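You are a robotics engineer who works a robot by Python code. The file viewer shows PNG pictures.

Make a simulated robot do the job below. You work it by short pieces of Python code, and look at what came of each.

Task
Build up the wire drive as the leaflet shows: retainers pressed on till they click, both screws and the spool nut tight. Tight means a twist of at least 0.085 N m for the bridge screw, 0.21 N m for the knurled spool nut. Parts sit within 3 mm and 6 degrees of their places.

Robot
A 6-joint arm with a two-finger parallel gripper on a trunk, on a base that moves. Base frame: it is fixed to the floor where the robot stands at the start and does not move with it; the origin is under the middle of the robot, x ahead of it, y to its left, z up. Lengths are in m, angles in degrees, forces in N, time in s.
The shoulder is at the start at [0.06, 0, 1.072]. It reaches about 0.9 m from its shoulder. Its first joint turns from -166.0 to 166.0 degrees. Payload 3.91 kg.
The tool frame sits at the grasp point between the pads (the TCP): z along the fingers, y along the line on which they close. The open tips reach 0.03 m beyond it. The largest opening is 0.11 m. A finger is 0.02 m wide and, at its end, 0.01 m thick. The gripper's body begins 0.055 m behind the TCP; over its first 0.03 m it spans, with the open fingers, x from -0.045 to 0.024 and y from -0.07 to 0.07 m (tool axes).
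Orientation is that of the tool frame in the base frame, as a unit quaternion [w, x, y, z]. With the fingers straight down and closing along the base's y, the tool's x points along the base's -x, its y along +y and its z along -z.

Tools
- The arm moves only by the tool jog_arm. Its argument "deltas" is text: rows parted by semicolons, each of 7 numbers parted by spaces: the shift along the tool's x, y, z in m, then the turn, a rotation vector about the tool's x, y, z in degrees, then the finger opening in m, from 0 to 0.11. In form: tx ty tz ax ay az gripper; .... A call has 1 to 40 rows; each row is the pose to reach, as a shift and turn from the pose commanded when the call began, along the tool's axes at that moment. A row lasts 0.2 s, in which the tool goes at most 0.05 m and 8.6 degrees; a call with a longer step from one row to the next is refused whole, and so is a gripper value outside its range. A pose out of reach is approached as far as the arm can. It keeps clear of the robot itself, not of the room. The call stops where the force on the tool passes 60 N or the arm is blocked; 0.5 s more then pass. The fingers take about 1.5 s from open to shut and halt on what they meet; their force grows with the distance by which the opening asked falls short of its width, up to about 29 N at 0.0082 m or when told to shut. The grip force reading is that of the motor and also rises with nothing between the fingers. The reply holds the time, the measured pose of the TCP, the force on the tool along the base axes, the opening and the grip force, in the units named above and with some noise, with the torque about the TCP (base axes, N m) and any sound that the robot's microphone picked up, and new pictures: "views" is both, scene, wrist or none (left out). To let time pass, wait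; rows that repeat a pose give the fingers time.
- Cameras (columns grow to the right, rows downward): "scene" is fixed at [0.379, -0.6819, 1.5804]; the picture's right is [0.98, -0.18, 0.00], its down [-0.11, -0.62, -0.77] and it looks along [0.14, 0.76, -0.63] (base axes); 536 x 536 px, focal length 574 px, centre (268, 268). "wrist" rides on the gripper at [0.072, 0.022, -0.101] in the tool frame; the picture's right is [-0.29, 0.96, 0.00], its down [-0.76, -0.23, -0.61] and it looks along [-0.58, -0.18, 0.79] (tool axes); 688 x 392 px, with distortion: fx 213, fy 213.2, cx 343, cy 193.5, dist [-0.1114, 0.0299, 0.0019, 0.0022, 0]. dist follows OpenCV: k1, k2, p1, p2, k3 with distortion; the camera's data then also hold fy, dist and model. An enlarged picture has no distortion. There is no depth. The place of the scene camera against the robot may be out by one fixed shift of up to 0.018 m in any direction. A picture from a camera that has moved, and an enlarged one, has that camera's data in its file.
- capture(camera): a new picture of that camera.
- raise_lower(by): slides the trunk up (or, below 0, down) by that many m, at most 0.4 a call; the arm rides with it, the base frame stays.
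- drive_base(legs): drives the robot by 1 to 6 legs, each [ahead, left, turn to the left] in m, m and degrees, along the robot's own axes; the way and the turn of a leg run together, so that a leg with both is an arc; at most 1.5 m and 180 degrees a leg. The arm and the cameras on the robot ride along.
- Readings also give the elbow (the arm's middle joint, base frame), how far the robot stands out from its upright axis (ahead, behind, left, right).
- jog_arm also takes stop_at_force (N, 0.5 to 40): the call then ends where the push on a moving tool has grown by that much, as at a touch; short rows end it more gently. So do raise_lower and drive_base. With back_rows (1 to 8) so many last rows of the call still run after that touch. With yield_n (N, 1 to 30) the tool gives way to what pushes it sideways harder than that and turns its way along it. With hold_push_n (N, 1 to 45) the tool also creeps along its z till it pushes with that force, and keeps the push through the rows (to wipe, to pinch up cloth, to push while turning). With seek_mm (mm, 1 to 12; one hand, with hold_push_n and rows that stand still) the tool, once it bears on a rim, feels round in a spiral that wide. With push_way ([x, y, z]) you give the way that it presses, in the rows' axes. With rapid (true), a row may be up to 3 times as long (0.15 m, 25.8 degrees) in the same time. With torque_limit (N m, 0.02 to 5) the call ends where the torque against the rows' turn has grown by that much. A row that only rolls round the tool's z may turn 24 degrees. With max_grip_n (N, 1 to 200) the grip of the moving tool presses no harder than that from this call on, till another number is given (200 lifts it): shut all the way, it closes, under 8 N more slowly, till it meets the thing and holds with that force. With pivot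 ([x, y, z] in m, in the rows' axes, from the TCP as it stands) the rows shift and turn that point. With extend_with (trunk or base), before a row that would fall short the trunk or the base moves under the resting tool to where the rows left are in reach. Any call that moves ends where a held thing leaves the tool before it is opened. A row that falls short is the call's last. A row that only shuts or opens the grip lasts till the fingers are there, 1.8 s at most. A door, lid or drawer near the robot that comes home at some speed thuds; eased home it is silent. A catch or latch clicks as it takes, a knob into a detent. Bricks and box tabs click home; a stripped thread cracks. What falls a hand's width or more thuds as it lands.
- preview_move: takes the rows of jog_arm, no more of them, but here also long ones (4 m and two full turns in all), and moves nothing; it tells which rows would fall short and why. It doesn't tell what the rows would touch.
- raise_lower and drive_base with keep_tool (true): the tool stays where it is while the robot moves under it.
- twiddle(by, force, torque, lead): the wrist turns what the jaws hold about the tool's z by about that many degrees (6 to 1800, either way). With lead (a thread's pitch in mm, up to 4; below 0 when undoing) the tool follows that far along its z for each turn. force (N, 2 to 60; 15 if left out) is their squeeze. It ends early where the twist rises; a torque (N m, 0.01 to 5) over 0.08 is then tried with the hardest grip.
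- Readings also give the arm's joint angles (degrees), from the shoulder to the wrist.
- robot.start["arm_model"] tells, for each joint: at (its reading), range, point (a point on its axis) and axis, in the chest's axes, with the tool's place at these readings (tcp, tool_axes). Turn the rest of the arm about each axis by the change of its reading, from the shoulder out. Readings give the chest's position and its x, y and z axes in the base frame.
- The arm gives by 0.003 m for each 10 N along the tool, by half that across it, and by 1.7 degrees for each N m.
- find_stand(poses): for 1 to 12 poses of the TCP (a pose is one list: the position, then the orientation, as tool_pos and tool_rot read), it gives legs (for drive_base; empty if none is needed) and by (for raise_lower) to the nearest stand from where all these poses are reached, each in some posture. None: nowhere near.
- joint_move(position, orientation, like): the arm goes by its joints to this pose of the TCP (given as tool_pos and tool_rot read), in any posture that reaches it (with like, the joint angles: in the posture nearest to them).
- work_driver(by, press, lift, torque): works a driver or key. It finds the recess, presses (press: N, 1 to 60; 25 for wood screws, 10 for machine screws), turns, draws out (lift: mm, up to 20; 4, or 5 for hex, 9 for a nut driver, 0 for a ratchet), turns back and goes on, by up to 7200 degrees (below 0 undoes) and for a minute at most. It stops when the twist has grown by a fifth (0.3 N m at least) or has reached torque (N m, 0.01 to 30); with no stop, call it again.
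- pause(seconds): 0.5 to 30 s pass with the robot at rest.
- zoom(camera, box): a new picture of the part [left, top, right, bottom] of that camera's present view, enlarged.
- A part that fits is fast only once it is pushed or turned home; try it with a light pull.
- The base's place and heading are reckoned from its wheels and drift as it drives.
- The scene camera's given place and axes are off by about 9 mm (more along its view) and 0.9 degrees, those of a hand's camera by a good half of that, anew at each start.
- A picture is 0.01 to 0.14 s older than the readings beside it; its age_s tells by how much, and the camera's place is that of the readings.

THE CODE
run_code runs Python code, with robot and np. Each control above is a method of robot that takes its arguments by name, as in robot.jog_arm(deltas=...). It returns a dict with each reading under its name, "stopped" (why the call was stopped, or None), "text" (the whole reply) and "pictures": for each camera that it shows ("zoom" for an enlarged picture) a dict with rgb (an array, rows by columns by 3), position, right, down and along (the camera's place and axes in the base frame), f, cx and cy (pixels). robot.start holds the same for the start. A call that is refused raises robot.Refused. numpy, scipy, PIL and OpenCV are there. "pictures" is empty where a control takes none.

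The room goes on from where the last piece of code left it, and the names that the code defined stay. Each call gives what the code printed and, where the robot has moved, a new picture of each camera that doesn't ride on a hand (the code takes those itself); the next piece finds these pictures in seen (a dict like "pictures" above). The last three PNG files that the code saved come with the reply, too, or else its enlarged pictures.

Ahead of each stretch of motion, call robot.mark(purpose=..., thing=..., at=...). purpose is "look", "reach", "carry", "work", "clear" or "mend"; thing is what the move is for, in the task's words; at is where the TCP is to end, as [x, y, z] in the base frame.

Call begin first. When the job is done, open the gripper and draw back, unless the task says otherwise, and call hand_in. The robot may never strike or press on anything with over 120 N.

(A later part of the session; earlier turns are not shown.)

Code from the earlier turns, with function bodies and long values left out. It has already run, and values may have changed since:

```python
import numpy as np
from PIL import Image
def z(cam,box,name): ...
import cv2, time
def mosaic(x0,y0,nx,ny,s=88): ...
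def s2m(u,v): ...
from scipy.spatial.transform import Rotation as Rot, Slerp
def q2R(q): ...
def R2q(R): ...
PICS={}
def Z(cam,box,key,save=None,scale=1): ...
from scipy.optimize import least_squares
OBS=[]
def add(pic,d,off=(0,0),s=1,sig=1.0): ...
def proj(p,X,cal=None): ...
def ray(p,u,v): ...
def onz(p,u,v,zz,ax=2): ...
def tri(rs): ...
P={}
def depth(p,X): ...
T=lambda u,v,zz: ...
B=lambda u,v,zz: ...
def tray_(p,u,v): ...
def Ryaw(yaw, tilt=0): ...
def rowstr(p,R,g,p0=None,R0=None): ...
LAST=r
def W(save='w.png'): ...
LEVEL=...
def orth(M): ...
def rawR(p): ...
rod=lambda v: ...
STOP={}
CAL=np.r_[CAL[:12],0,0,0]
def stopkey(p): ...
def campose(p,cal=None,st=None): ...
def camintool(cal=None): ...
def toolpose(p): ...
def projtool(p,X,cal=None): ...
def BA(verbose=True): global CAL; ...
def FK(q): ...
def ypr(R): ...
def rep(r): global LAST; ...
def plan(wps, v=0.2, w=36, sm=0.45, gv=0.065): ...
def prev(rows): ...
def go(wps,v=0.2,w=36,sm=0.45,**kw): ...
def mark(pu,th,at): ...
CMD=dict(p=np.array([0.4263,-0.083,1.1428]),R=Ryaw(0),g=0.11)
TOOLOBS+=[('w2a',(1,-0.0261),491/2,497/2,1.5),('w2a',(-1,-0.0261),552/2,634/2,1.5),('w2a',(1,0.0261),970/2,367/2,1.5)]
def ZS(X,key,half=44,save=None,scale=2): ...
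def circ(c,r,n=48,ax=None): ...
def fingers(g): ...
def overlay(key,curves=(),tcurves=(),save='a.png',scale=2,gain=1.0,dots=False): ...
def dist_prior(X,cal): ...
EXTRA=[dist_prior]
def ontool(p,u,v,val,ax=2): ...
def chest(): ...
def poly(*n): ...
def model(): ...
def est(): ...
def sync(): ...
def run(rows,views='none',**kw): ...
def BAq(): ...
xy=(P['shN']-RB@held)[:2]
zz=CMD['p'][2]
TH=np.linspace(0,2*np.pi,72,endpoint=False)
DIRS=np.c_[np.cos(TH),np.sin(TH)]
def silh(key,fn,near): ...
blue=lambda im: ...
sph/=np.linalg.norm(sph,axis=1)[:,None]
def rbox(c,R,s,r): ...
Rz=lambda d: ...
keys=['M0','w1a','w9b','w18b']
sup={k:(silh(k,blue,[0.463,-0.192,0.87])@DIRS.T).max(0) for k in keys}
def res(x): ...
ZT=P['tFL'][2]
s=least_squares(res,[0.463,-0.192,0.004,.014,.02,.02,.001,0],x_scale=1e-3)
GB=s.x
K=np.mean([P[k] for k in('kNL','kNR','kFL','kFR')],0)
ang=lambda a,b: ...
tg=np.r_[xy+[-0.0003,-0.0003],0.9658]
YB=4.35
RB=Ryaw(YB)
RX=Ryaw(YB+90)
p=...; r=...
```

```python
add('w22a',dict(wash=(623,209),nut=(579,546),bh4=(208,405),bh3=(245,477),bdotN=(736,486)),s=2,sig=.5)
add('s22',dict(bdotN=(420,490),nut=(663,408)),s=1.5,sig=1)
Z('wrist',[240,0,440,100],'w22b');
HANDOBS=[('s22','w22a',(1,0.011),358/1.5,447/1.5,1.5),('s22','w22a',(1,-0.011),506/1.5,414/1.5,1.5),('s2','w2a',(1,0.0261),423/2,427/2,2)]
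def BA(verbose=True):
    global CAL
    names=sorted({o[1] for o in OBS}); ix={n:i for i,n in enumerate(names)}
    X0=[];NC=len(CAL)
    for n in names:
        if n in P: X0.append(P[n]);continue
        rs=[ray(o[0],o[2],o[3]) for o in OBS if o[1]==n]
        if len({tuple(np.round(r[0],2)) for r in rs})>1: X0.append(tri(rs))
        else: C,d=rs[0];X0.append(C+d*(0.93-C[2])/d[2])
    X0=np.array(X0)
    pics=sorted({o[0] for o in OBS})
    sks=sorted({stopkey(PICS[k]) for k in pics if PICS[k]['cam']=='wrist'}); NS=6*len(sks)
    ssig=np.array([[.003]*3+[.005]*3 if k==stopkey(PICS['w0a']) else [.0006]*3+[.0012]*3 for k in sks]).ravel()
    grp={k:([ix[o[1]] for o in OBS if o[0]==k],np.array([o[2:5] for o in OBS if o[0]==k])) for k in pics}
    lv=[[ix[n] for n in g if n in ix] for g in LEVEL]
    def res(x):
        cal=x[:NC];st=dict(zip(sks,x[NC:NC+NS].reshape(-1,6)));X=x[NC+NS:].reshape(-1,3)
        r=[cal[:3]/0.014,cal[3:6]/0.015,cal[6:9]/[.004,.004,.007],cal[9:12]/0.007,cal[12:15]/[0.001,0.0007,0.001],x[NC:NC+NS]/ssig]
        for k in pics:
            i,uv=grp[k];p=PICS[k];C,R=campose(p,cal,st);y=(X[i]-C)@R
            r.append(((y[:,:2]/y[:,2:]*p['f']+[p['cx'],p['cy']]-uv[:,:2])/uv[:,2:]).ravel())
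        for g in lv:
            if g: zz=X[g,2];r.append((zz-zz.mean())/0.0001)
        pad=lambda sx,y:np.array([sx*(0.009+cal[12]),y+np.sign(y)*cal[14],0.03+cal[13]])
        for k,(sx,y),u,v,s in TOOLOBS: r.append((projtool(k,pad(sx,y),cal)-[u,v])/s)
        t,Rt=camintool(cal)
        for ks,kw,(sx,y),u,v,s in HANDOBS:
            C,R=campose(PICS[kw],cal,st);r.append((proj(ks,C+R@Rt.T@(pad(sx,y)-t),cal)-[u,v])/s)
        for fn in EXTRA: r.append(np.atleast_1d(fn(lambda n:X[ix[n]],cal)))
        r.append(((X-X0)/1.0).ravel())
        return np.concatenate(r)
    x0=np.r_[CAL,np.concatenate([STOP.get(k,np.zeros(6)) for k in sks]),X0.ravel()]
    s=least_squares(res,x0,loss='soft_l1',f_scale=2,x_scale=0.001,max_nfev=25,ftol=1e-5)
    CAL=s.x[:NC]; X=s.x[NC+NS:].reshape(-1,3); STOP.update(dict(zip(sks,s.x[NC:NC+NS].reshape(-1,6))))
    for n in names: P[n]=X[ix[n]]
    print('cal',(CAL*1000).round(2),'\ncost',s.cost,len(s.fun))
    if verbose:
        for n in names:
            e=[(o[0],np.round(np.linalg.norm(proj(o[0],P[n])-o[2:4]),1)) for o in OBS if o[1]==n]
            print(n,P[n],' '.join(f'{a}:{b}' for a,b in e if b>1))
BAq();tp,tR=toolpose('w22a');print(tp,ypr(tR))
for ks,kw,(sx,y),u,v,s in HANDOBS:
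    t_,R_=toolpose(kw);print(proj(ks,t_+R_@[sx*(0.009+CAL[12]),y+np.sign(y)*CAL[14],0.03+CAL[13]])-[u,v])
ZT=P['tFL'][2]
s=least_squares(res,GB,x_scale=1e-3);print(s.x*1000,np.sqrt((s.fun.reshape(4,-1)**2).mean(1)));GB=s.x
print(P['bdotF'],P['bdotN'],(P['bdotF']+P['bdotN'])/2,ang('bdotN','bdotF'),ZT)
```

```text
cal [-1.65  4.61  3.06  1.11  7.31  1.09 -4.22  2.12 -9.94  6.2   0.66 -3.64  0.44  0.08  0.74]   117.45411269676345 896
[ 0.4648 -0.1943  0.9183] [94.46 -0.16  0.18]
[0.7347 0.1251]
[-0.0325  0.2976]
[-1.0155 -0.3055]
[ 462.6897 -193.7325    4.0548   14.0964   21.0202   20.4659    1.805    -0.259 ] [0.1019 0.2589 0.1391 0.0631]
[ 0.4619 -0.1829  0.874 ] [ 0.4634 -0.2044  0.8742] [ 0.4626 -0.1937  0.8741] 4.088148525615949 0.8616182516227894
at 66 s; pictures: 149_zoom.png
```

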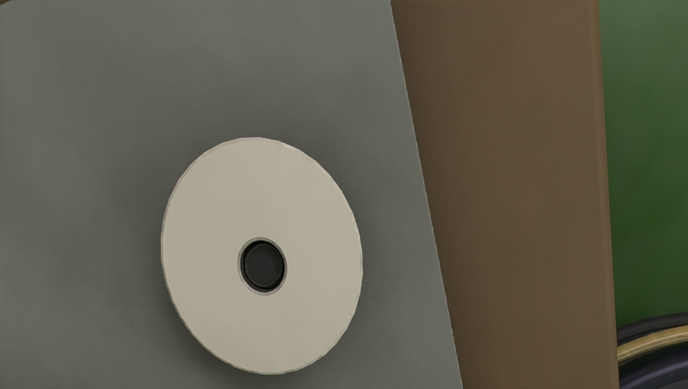

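```python
CMD['p']=np.array([0.4642,-0.1941,0.9183])
tgt=np.r_[GB[:2],ZT+0.036]
mark('reach','blue guide',tgt)
RG=Ryaw(94.1)
rows=plan([(tgt+[0,0,0.015],RG,None),(tgt,None,None)],v=0.04,sm=0.3)+[(tgt,RG,0.0)]
r=run(rows)
p=Z('wrist',[170,20,500,230],'w23a');print(toolpose(p)[0])
overlay('w23a',[[P[k]] for k in ('wash','nut','bh3','bh4','bh1','bh2','tube','s1','s2','sp1','tNL','bdotN')],[],save='a.png',gain=1.2);
```

```text
t 68.2 stopped None 
 pos [0.461, -0.1938, 0.8982] fk [ 0.4624 -0.1926  0.8986] cmd [ 0.4627 -0.1937  0.8976] 
 ypr [94.3   0.01 -0.16] [94.28  0.02 -0.19] [94.1  0.   0. ] 
 F [1.6, -1.3, -0.4] T [-0.03, -0.04, 0.02] grip 0.0129 28.6 q [56.7, 50.7, 0.0, 75.3, 0.2, 53.9, -151.1] [-0.511, 0.079]
 >> joints allow a turn about the tool's z of: [320.0, -20.0]
 est [ 0.4617 -0.1935  0.8987]
[ 0.4619 -0.1946  0.8976]
at 68 s; pictures: scene, a.png
```

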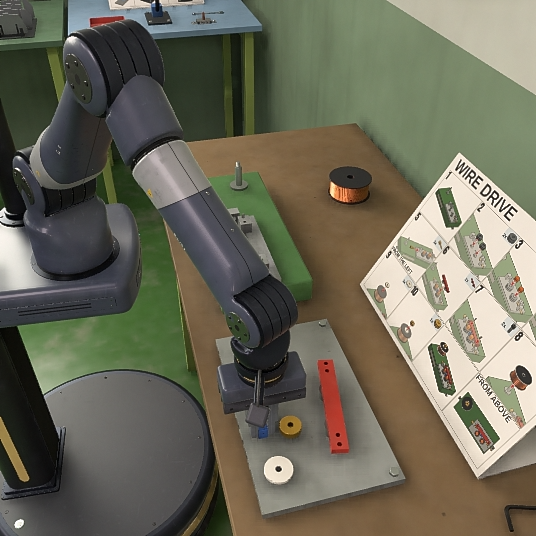

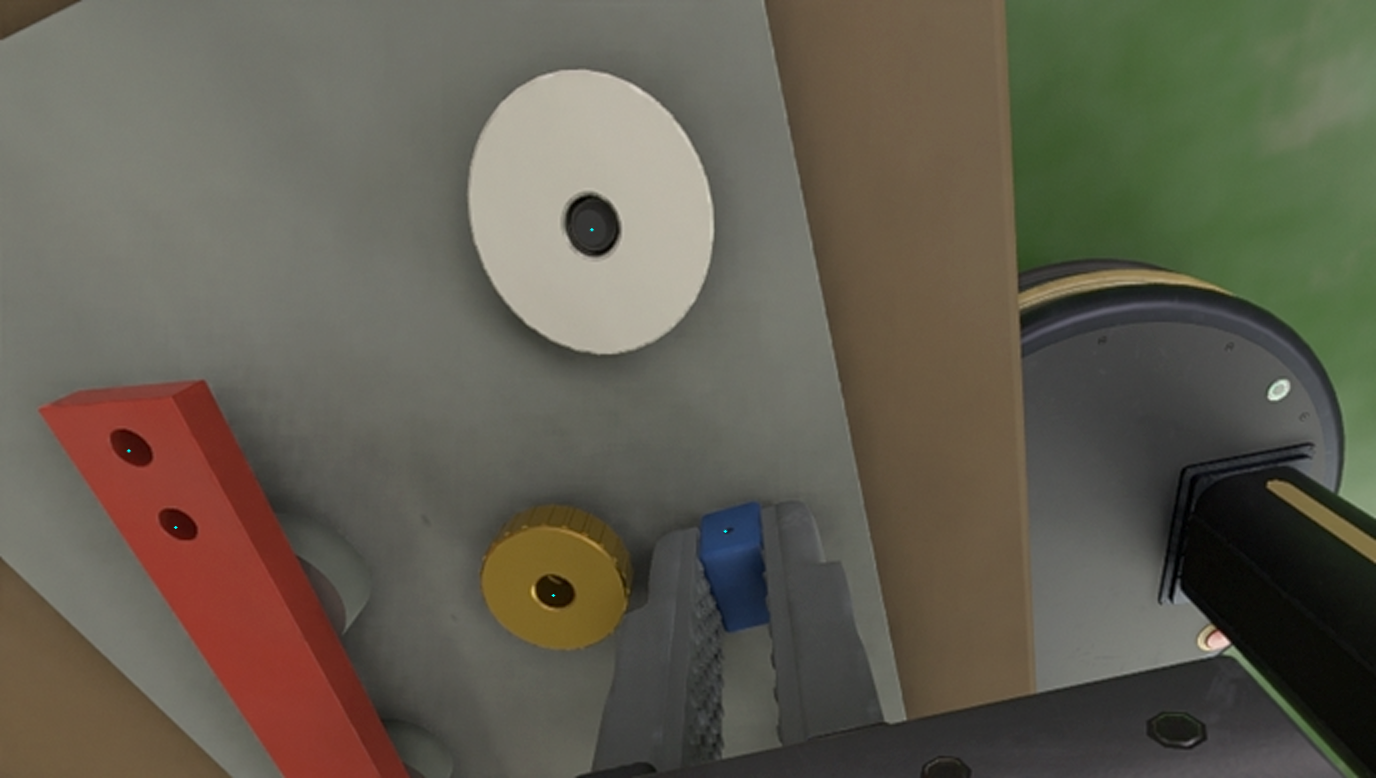

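```python
add('w23a',dict(wash=(592,225),nut=(553,592),bh4=(132,448),bh3=(178,525)),s=2,sig=.5)
BAq();tp,tR=toolpose('w23a');print(tp,ypr(tR))
ZT=P['tFL'][2]
hg=tR.T@(np.r_[(P['bdotF']+P['bdotN'])[:2]/2,ZT]-tp);print('guide bottom centre in tool',hg, 'dot',ontool('w23a',728.5/2,530.5/2,tp[2]-P['bdotN'][2]))
K=np.mean([P[k] for k in('kNL','kNR','kFL','kFR')],0)
tgt=K-RX@[hg[0],-0.0002,hg[2]]+[0,0,0.018]
p0=CMD['p']
mark('carry','blue guide',tgt)
r=go([(p0+[0.0002,0,0.016],None,None,0.04),(np.r_[p0[:2],0.965],None,None,0.14),([p0[0]+.01,p0[1]+0.05,1.0],RX,None),([tgt[0],0.07,1.015],None,None),(np.r_[tgt[:2],1.015],None,None,0.14),(np.r_[tgt[:2],1.0],None,None,0.04),(tgt,None,None,0.05)],v=0.18)
p=Z('wrist',[170,20,500,230],'w24a');print(toolpose(p)[0],K)
overlay('w24a',model(),[],save='a.png',gain=1.2)
Z('wrist',[300,115,400,200],'w24b','b.png',2);ZS(K+[0,0,.02],'s24',half=25,save='c.png',scale=1.5);
```

```text
cal [-1.77  4.87  2.95  1.29  7.44  1.14 -4.22  2.14 -9.93  6.35  0.64 -3.5   0.43  0.08  0.73]   119.88999670712896 910
[ 0.4621 -0.1944  0.8981] [94.18 -0.17 -0.18]
guide bottom centre in tool [-0.0004 -0.0004  0.0366] dot [ 0.0097 -0.0001  0.024 ]
t 73.7 stopped None 
 pos [0.4936, 0.1783, 0.9652] fk [0.4937 0.1783 0.9653] cmd [0.4944 0.1797 0.9661] 
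 ypr [94.3  -0.16 -0.17] [94.23 -0.03 -0.12] [94.35  0.    0.  ] 
 F [-0.3, 0.6, 0.1] T [-0.01, 0.01, 0.0] grip 0.0129 28.8 q [11.0, 20.3, 0.0, 113.2, 0.1, 46.4, -105.3] [-0.511, 0.079]
 >> joints allow a turn about the tool's z of: [270.0, -60.0]
 est [0.4934 0.1778 0.9655]
[0.494  0.1788 0.9659] [0.4946 0.1801 0.9115]
at 74 s; pictures: scene, a.png, b.png, c.png
```

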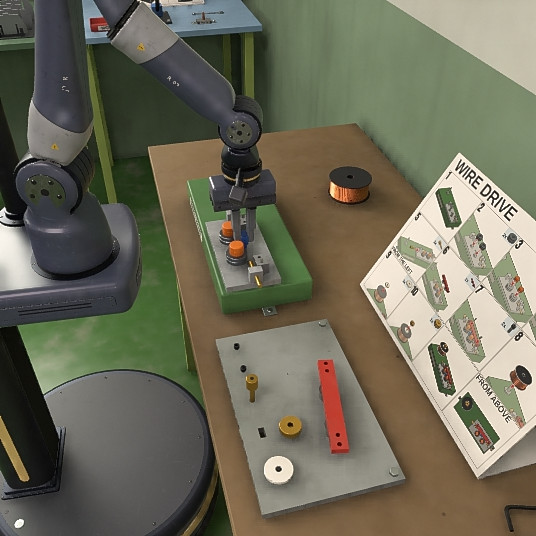

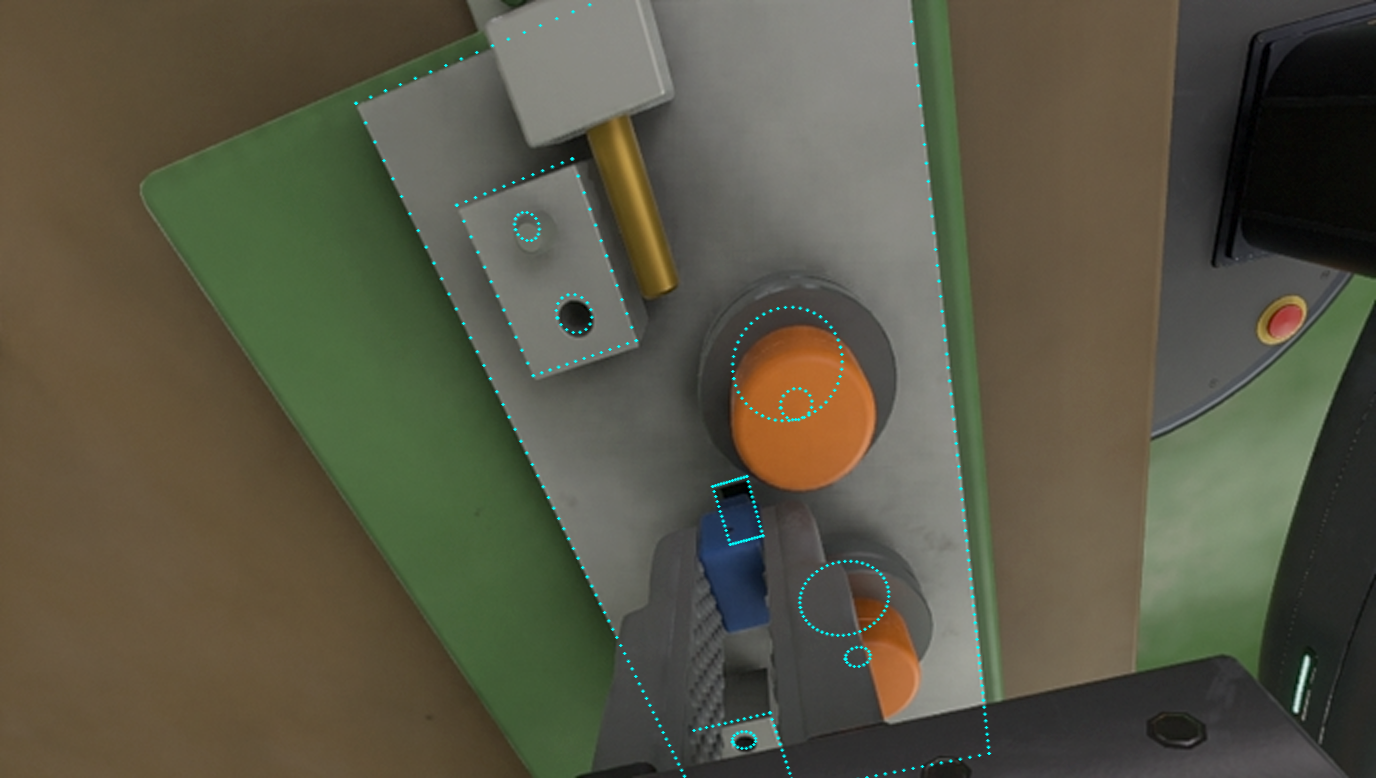

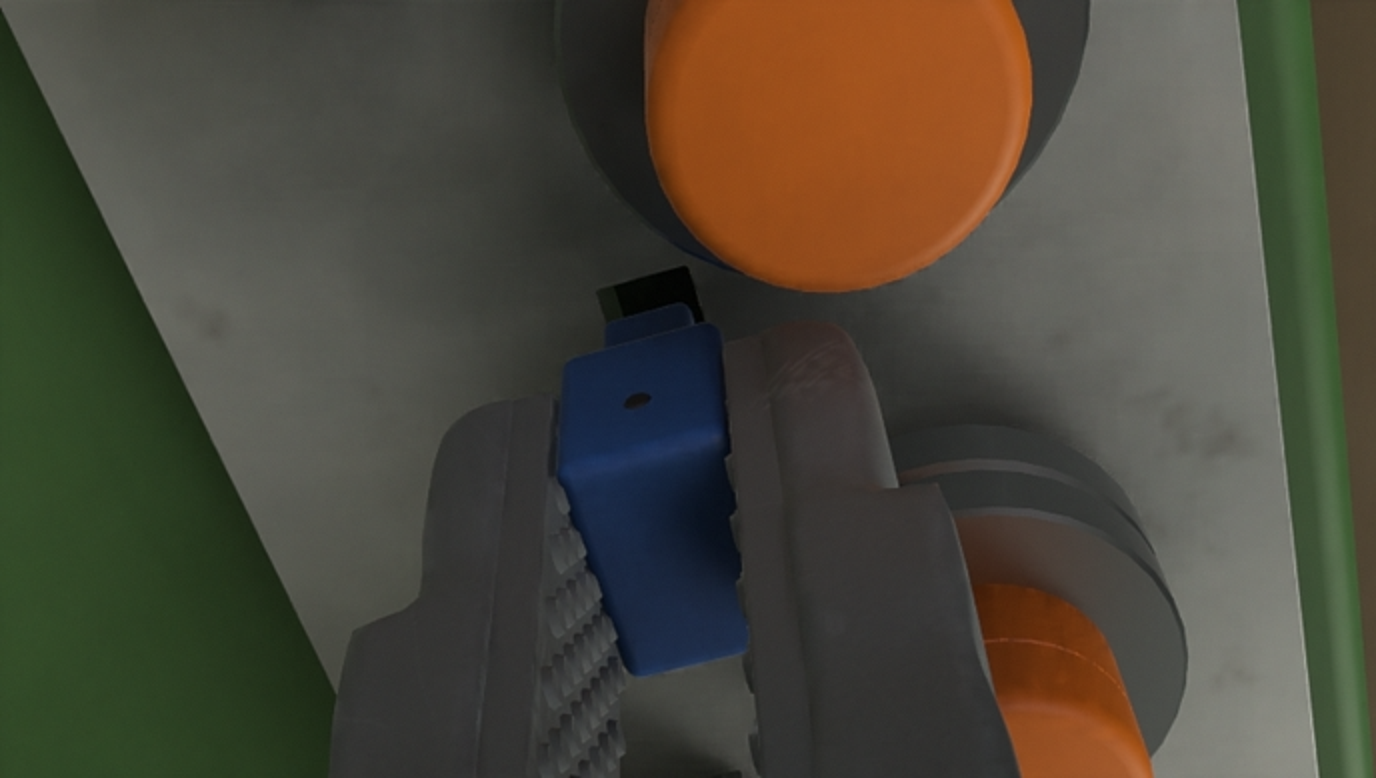

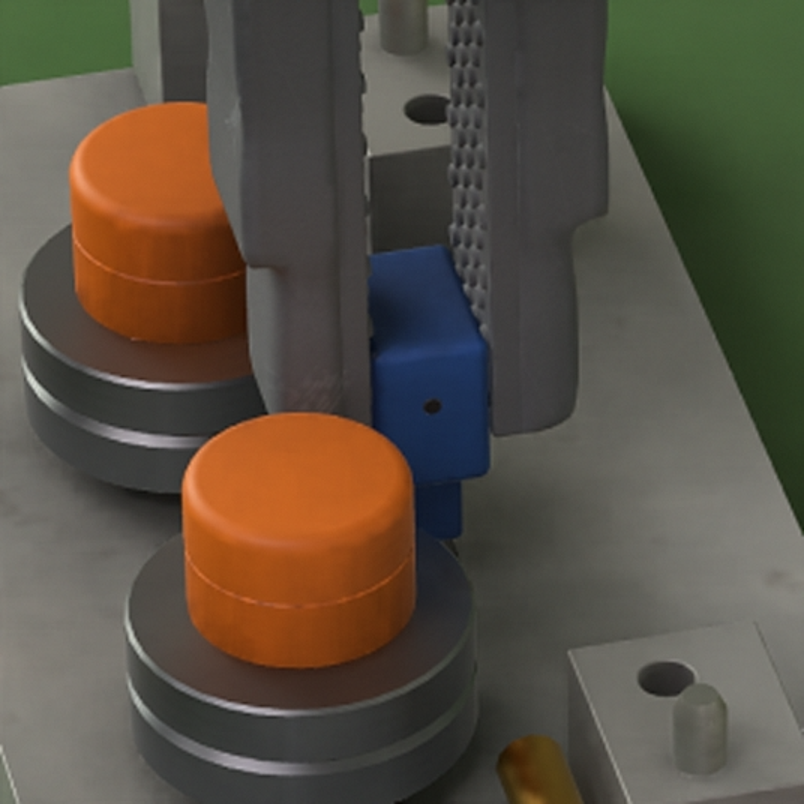

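```python
add('w24a',dict(pNR=(358,106),holeN=(576,318),bNR=(460,209),bNL=(577,165),bFL=(639,346),bFR=(536,380),pinN=(527,231),holeF=(744,742)),s=2,sig=.6)
add('w24b',dict(kNR=(597,291),kNL=(688,265),gd24=(637,401)),s=2,sig=1)
add('s24',dict(gd24=(432,407)),s=1.5,sig=1.2)
BAq();tp,tR=toolpose('w24a');print(tp,ypr(tR),CMD['p'])
K=np.mean([P[k] for k in('kNL','kNR','kFL','kFR')],0)
d=tR.T@(P['gd24']-tp);print('dot in tool',d,'K',K)
hg=np.array([d[0]-0.0107,d[1],d[2]+0.0125]);print(hg)
CMD['p']=CMD['p']+0.5*(tp-CMD['p'])+0.5*np.array([-0.0008,-0.0005,0])
tgt=K-RX@hg;print(tgt)
mark('carry','blue guide',tgt)
r=go([(tgt+[0,0,0.0155],RX,None,0.006),(tgt-[0,0,0.003],None,None,0.014)],sm=0.3,stop_at_force=5)
p=Z('wrist',[170,20,500,230],'w25a');print(toolpose(p)[0])
overlay('w25a',model(),[],save='a.png',gain=1.2);ZS(K+[0,0,.02],'s25',half=25,save='c.png',scale=1);
```

```text
cal [ -1.57   4.72   2.59   1.35   7.07   1.02  -4.27   2.14 -10.19   6.4    0.97  -3.79   0.47   0.08   0.78]   125.80585192556549 943
[0.494  0.1782 0.9657] [94.28 -0.09 -0.15] [0.4944 0.1797 0.9661]
dot in tool [0.0096 0.     0.0243] K [0.4944 0.1802 0.9117]
[-0.0011  0.      0.0368]
[0.4945 0.1791 0.9485]
t 76.4 stopped stopped in row 10: the force on the tool changed by as much as was asked; the commanded pose now lies on the row's line, as far along as the tool got 
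 pos [0.4953, 0.1796, 0.9482] fk [0.4941 0.1802 0.9477] cmd [0.4945 0.1791 0.9455] 
 ypr [94.3  0.   0. ] [94.3   0.01 -0.  ] [94.35  0.    0.  ] 
 F [-0.6, -2.3, 0.9] T [-0.04, 0.05, 0.06] grip 0.0129 29.0 q [10.6, 22.9, 0.0, 114.0, 0.0, 43.1, -104.9] [-0.512, 0.078]
 >> joints allow a turn about the tool's z of: [270.0, -60.0] | stopped in row 10: the force on the tool changed by as much as was asked; the commanded pose now lies on the row's line, as far along as the tool got
 est [0.4943 0.1795 0.9481]
sync [0.4943 0.1795 0.9481] [94.3   0.01 -0.  ]
[0.4946 0.1801 0.9479]
at 76 s; pictures: scene, a.png, c.png
```

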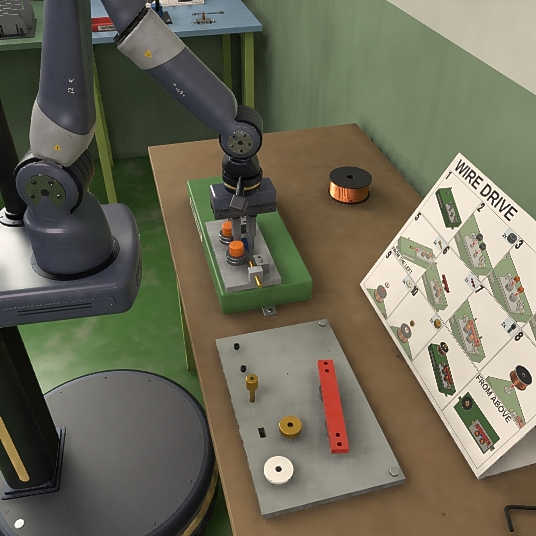

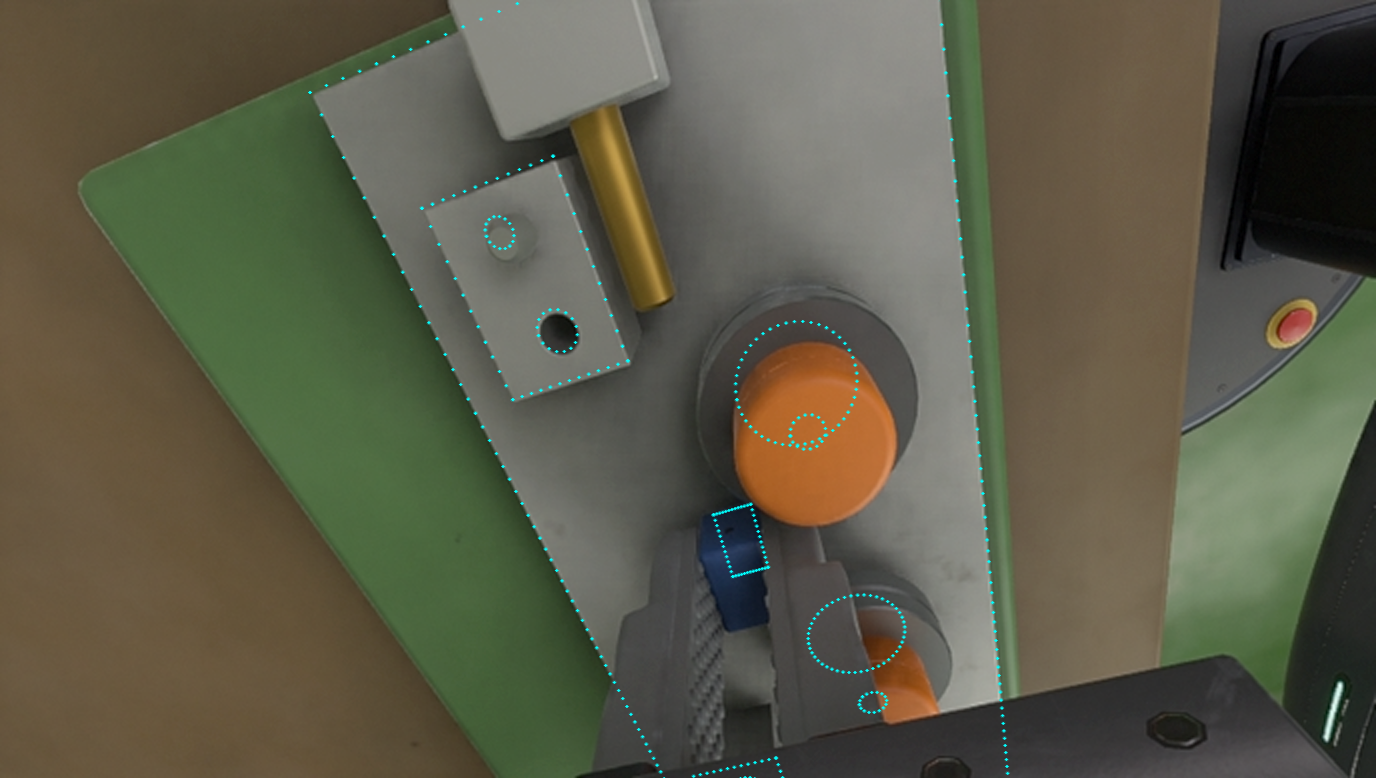

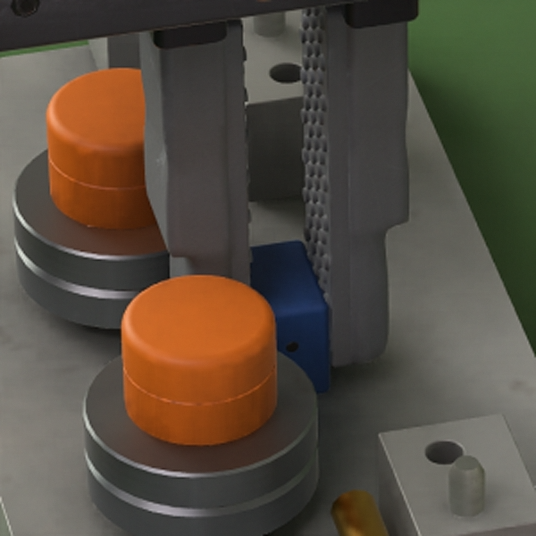

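```python
add('w25a',dict(pNR=(313,96),holeN=(560,335),bNR=(425,212),bNL=(557,161),bFL=(632,365),bFR=(515,403),pinN=(501,236)),s=2,sig=.6)
add('M0',dict(thole=(266,524)),(150,1330),1,1.2);add('w18b',dict(thole=(493,413)),s=2,sig=.6);add('w2b',dict(thole=(853,95)),s=2,sig=.6)
BAq();ZT=P['tFL'][2]
print(P['tube'],P['thole'],ZT,P['inl'],P['spin'],P['iFL'],P['iFR'],P['iNL'],P['iNR'],P['outl'])
J=[0,1,3,4,5,6]
def IK(p,R,q0):
    def f(x):
        q=np.zeros(7);q[J]=x;fp,fR=FK(q);return np.r_[(fp+CH-p)*5,Rot.from_matrix(fR@R.T).as_rotvec()]
    s=least_squares(f,np.array(q0,float)[J]);q=np.zeros(7);q[J]=s.x;return q,s.cost
CH=chest()
AL=30;Hh=np.array([0.0045,0,0.0245])
Hw=P['tube']-[0,0,0.009]
for psi in (0,20,40,60,80,94):
    q=np.array(LAST['joint angles']);R1=Ryaw(psi,90-AL);p1=Hw-R1@Hh
    sl=Slerp([0,1],Rot.from_matrix([RX,R1]))
    for t in np.linspace(0,1,10): q,c=IK(CMD['p']*(1-t)+p1*t,sl(t).as_matrix(),q)
    print(psi,q.round(0),round(c,6),'cam',p1+R1@camintool()[0],'wrist',p1-R1[:,2]*.205)
print(camintool()[0])
ZS(P['tube']-[0,0,.02],'s25b',half=25)
cs=[circ(P['tube']-[0,0,h],r) for h,r in ((0,.009),(.018,.009),(.018,.004),(.035,.004),(P['tube'][2]-ZT,.004))]
overlay('s25b',cs,save='a.png',scale=1.5);overlay('w18b',cs,save='b.png');
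t_,R_=toolpose('w0a')
def box(x,y,z):
    c=np.array([[a,b,d] for a in x for b in y for d in z]);return [c[[0,1,3,2,0,4,5,7,6,4]],c[[1,5]],c[[3,7]],c[[2,6]]]
overlay('G0',[t_+c@R_.T for c in box((-.045,-.024),(-.02,.02),(-.075,-.115))+box((-.024,.024),(-.056,.056),(-.055,-.07))],save='c.png',scale=.8);
```

```text
cal [ -1.47   4.64   2.35   1.41   6.85   0.87  -4.3    2.15 -10.37   6.42   1.18  -3.96   0.49   0.08   0.81]   128.7894359768372 972
[ 0.4579 -0.1337  0.9132] [ 0.4579 -0.1339  0.8615] 0.8618040415243708 [0.4867 0.2666 0.9249] [0.5203 0.4279 0.963 ] [0.474  0.2867 0.9358] [0.4977 0.2886 0.9358] [0.4753 0.267  0.9358] [0.4993 0.2691 0.9358] [0.5029 0.0544 0.9254]
0 [  77.   49.    0.  104.   86.   58. -148.] 0.0 cam [ 0.3041 -0.1143  0.9088] wrist [ 0.2614 -0.1337  1.0229]
20 [  78.   54.    0.   90.   66.   71. -141.] 0.0 cam [ 0.3067 -0.1681  0.9088] wrist [ 0.2732 -0.2009  1.0229]
40 [  75.   60.    0.   75.   52.   85. -140.] 0.0 cam [ 0.3276 -0.2177  0.9088] wrist [ 0.3073 -0.26    1.0229]
60 [  72.   66.    0.   60.   41.   99. -142.] 0.0 cam [ 0.3642 -0.2572  0.9088] wrist [ 0.3596 -0.3039  1.0229]
80 [  67.   72.    0.   46.   31.  113. -148.] 0.0 cam [ 0.4121 -0.2818  0.9088] wrist [ 0.4238 -0.3272  1.0229]
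94 [  63.   76.    0.   38.   24.  121. -155.] 0.0 cam [ 0.4492 -0.2885  0.9088] wrist [ 0.4716 -0.3297  1.0229]
[ 0.0774  0.0194 -0.1109]
at 76 s; pictures: a.png, b.png, c.png
```

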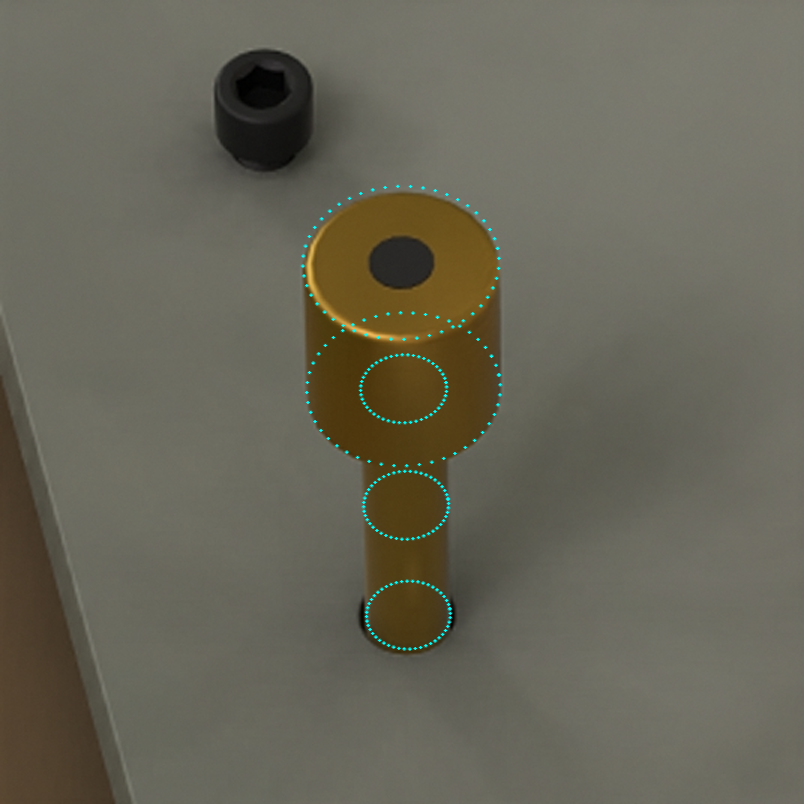

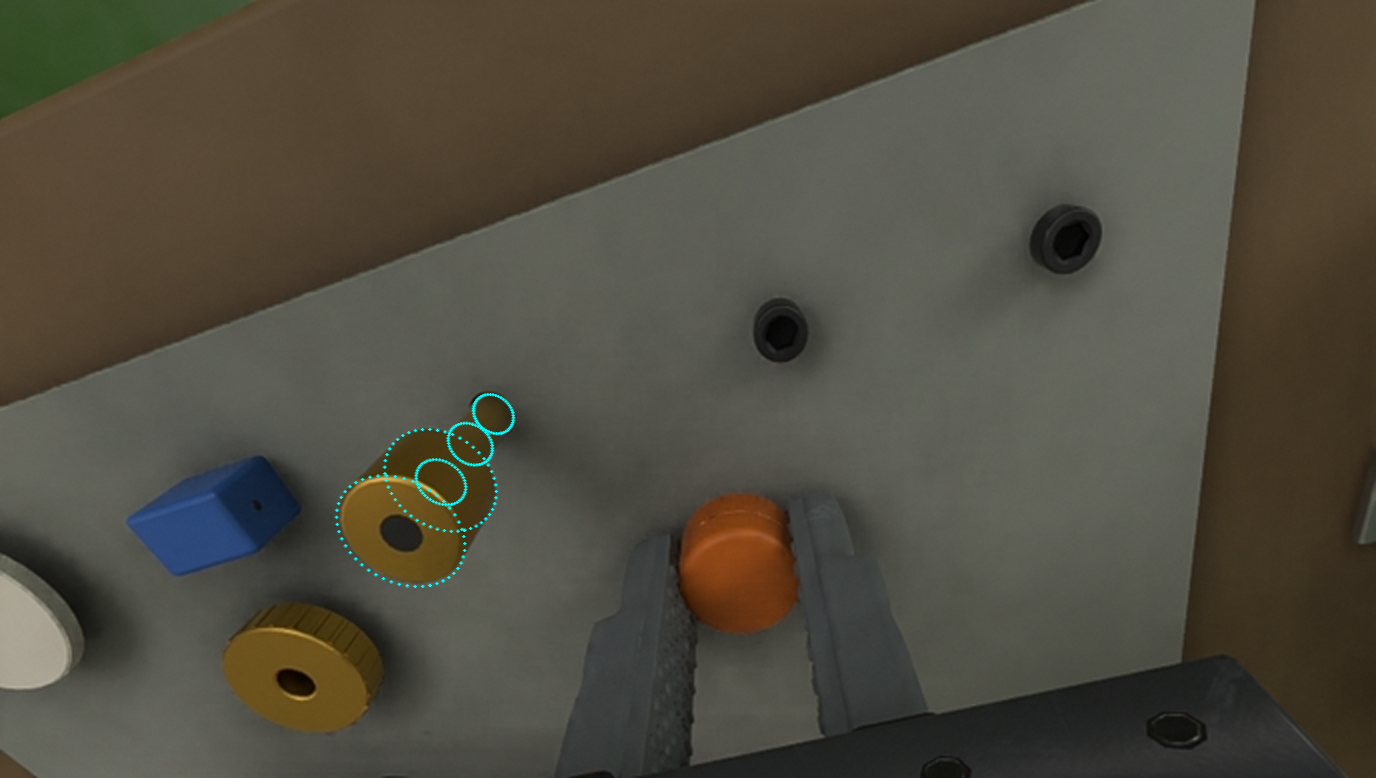

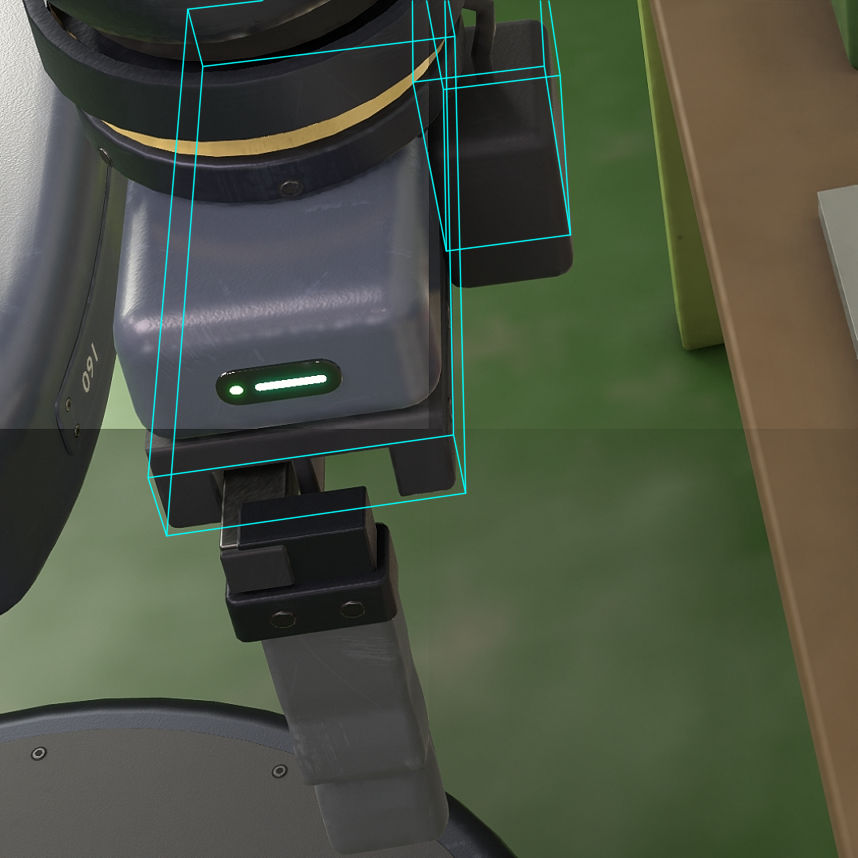

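```python
CMD['p']=np.array([0.4944,0.1795,0.9481]);CMD['R']=RX
p0=CMD['p']
R1=Ryaw(40,60);p1=P['tube']-[0,0,0.009]-R1@Hh
pre=p1-R1[:,2]*0.022+[0,0,0.004]
mark('clear','blue guide',p0)
run([(p0,RX,0.020)])
rows=plan([(np.r_[p0[:2],0.975],None,None,0.07),(np.r_[p0[:2],1.01],None,None,0.1),(pre-R1[:,2]*0.01+[0,0,0.06],R1,0.036),(pre,None,None,0.1)],v=0.2,w=40)
prev(rows)
mark('reach','inlet tube',pre)
r=run(rows)
p=Z('wrist',[170,20,500,230],'w26a');print(toolpose(p)[0])
overlay('w26a',[[P[k]] for k in ('nut','bh3','bh4','bh1','bh2','tube','s1','s2','sp1','tFL','tFR','thole','pNL','pNR','outl')],fingers(0.036),save='a.png',gain=1.2);W('b.png');
```

```text
t 76.9 stopped None 
 pos [0.4936, 0.1805, 0.9472] fk [0.4939 0.1803 0.9479] cmd [0.4944 0.1795 0.9481] 
 ypr [94.3  0.   0. ] [94.2   0.04 -0.1 ] [94.35  0.    0.  ] 
 F [0.0, 0.0, 0.0] T [-0.02, 0.01, 0.0] grip 0.0199 0.0 q [10.6, 22.8, 0.0, 114.1, 0.0, 43.0, -104.8] [-0.512, 0.078]
 >> mean force: [-0.77, -0.4, 0.49] | joints allow a turn about the tool's z of: [270.0, -60.0]
 est [0.4936 0.1799 0.9478]
20 rows: every row is in reach
t 81.9 stopped None 
 pos [0.4296, -0.1603, 0.9332] fk [ 0.4293 -0.159   0.9346] cmd [ 0.4288 -0.1582  0.9354] 
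 ypr [ 40.4  -59.67  -0.1 ] [ 40.48 -59.65  -0.15] [ 40. -60.  -0.] 
 F [-0.7, 0.3, 0.3] T [0.0, -0.05, 0.0] grip 0.034 0.0 q [77.2, 58.9, 0.0, 73.1, 50.0, 87.6, -138.8] [-0.512, 0.078]
 >> joints allow a turn about the tool's z of: [310.0, -30.0]
 est [ 0.4292 -0.1599  0.9343]
[ 0.4287 -0.1605  0.9348]
at 82 s; pictures: scene, a.png, b.png
```

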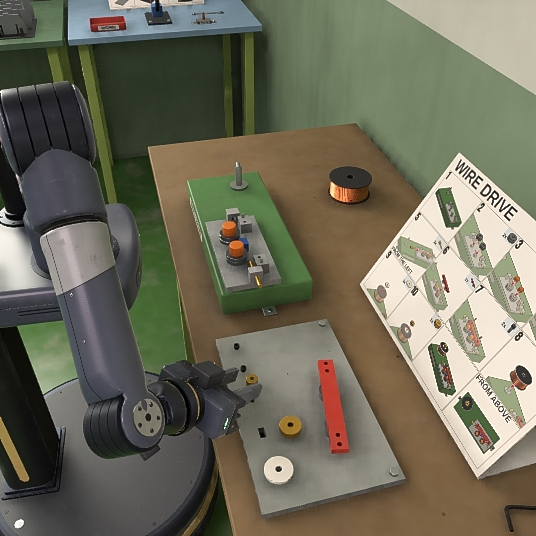

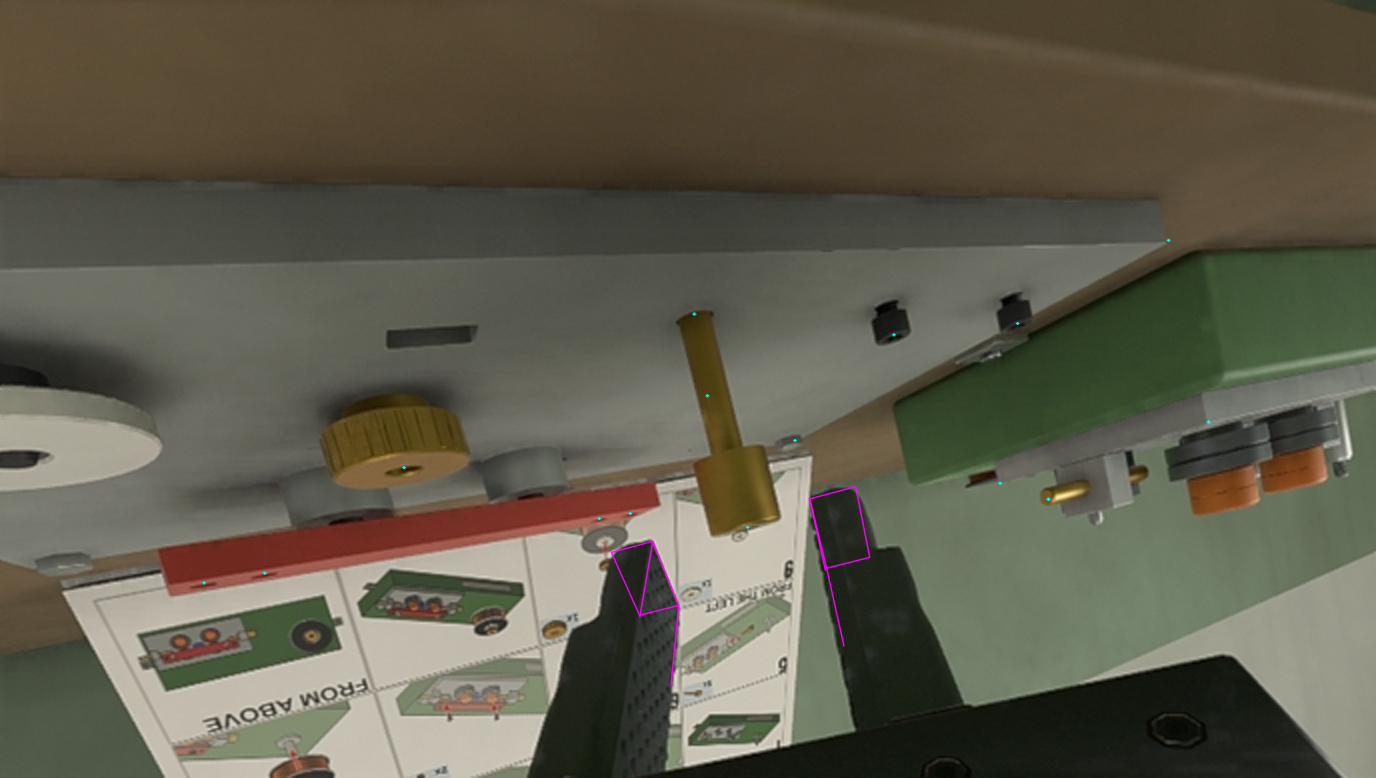

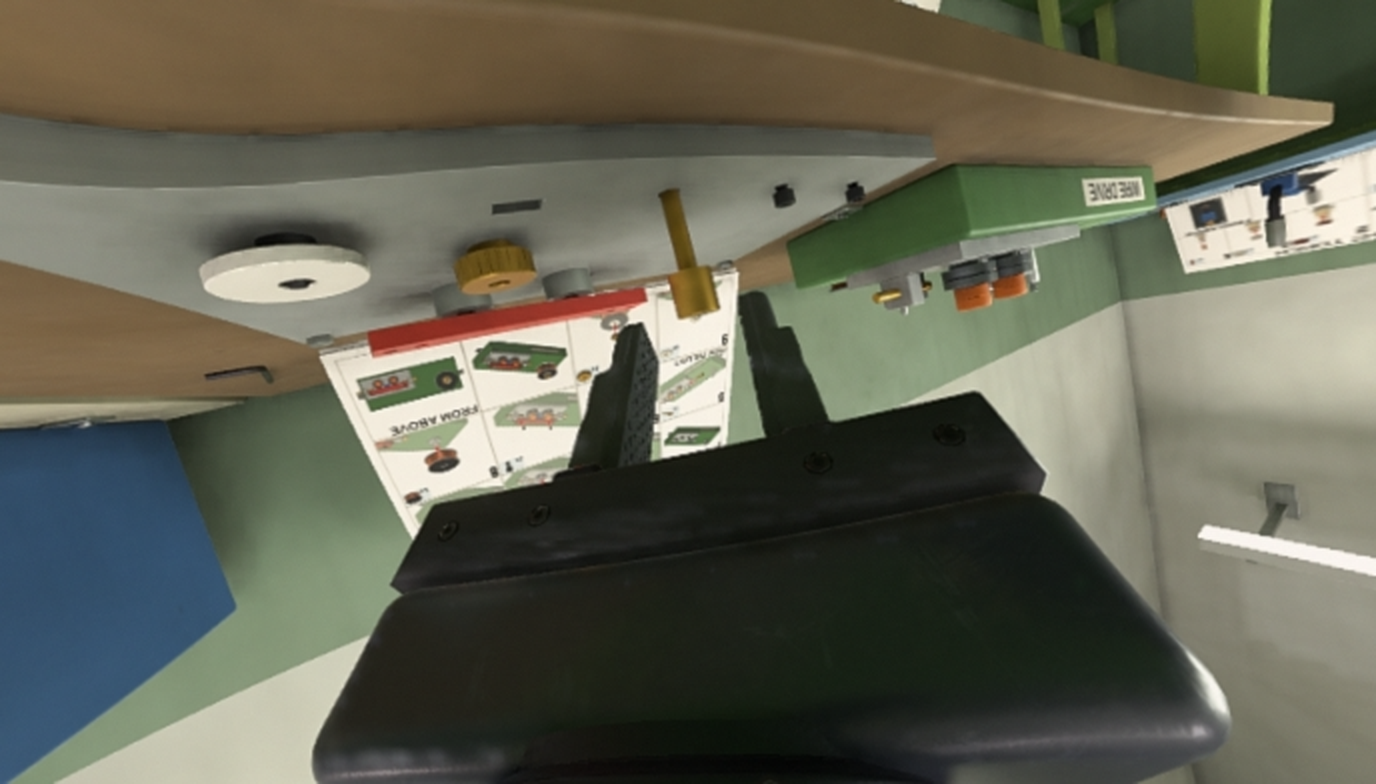

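```python
add('w26a',dict(tFL=(1165,243),thole=(695,316),nut=(404,471),pNL=(1205,424),outl=(1046,497),bh4=(203,587),bh3=(265,577),pNR=(997,481),tube=(745,529)),s=2,sig=.8)
BAq();tp,tR=toolpose('w26a');print(tp,ypr(tR))
Z('wrist',[185,205,285,270],'w26b');Image.fromarray(PICS['w26b']['rgb']).rotate(180).resize((1032,584)).save('a.png')
Z('wrist',[90,100,330,200],'w26c');Image.fromarray(PICS['w26c']['rgb']).rotate(180).resize((1376,778)).save('b.png')
Z('wrist',[370,80,540,165],'w26d');Image.fromarray(overlay('w26d',gain=1.5,save=None)).rotate(180).save('c.png')
```

```text
cal [ -2.11   4.47   2.07   1.6    7.5    0.95  -4.31   2.31 -10.84   5.85   1.11  -3.34   0.49  -0.25   0.84]   134.54120233171565 996
[ 0.4284 -0.1602  0.9345] [ 40.35 -59.81  -0.08]
at 82 s; pictures: a.png, b.png, c.png
```

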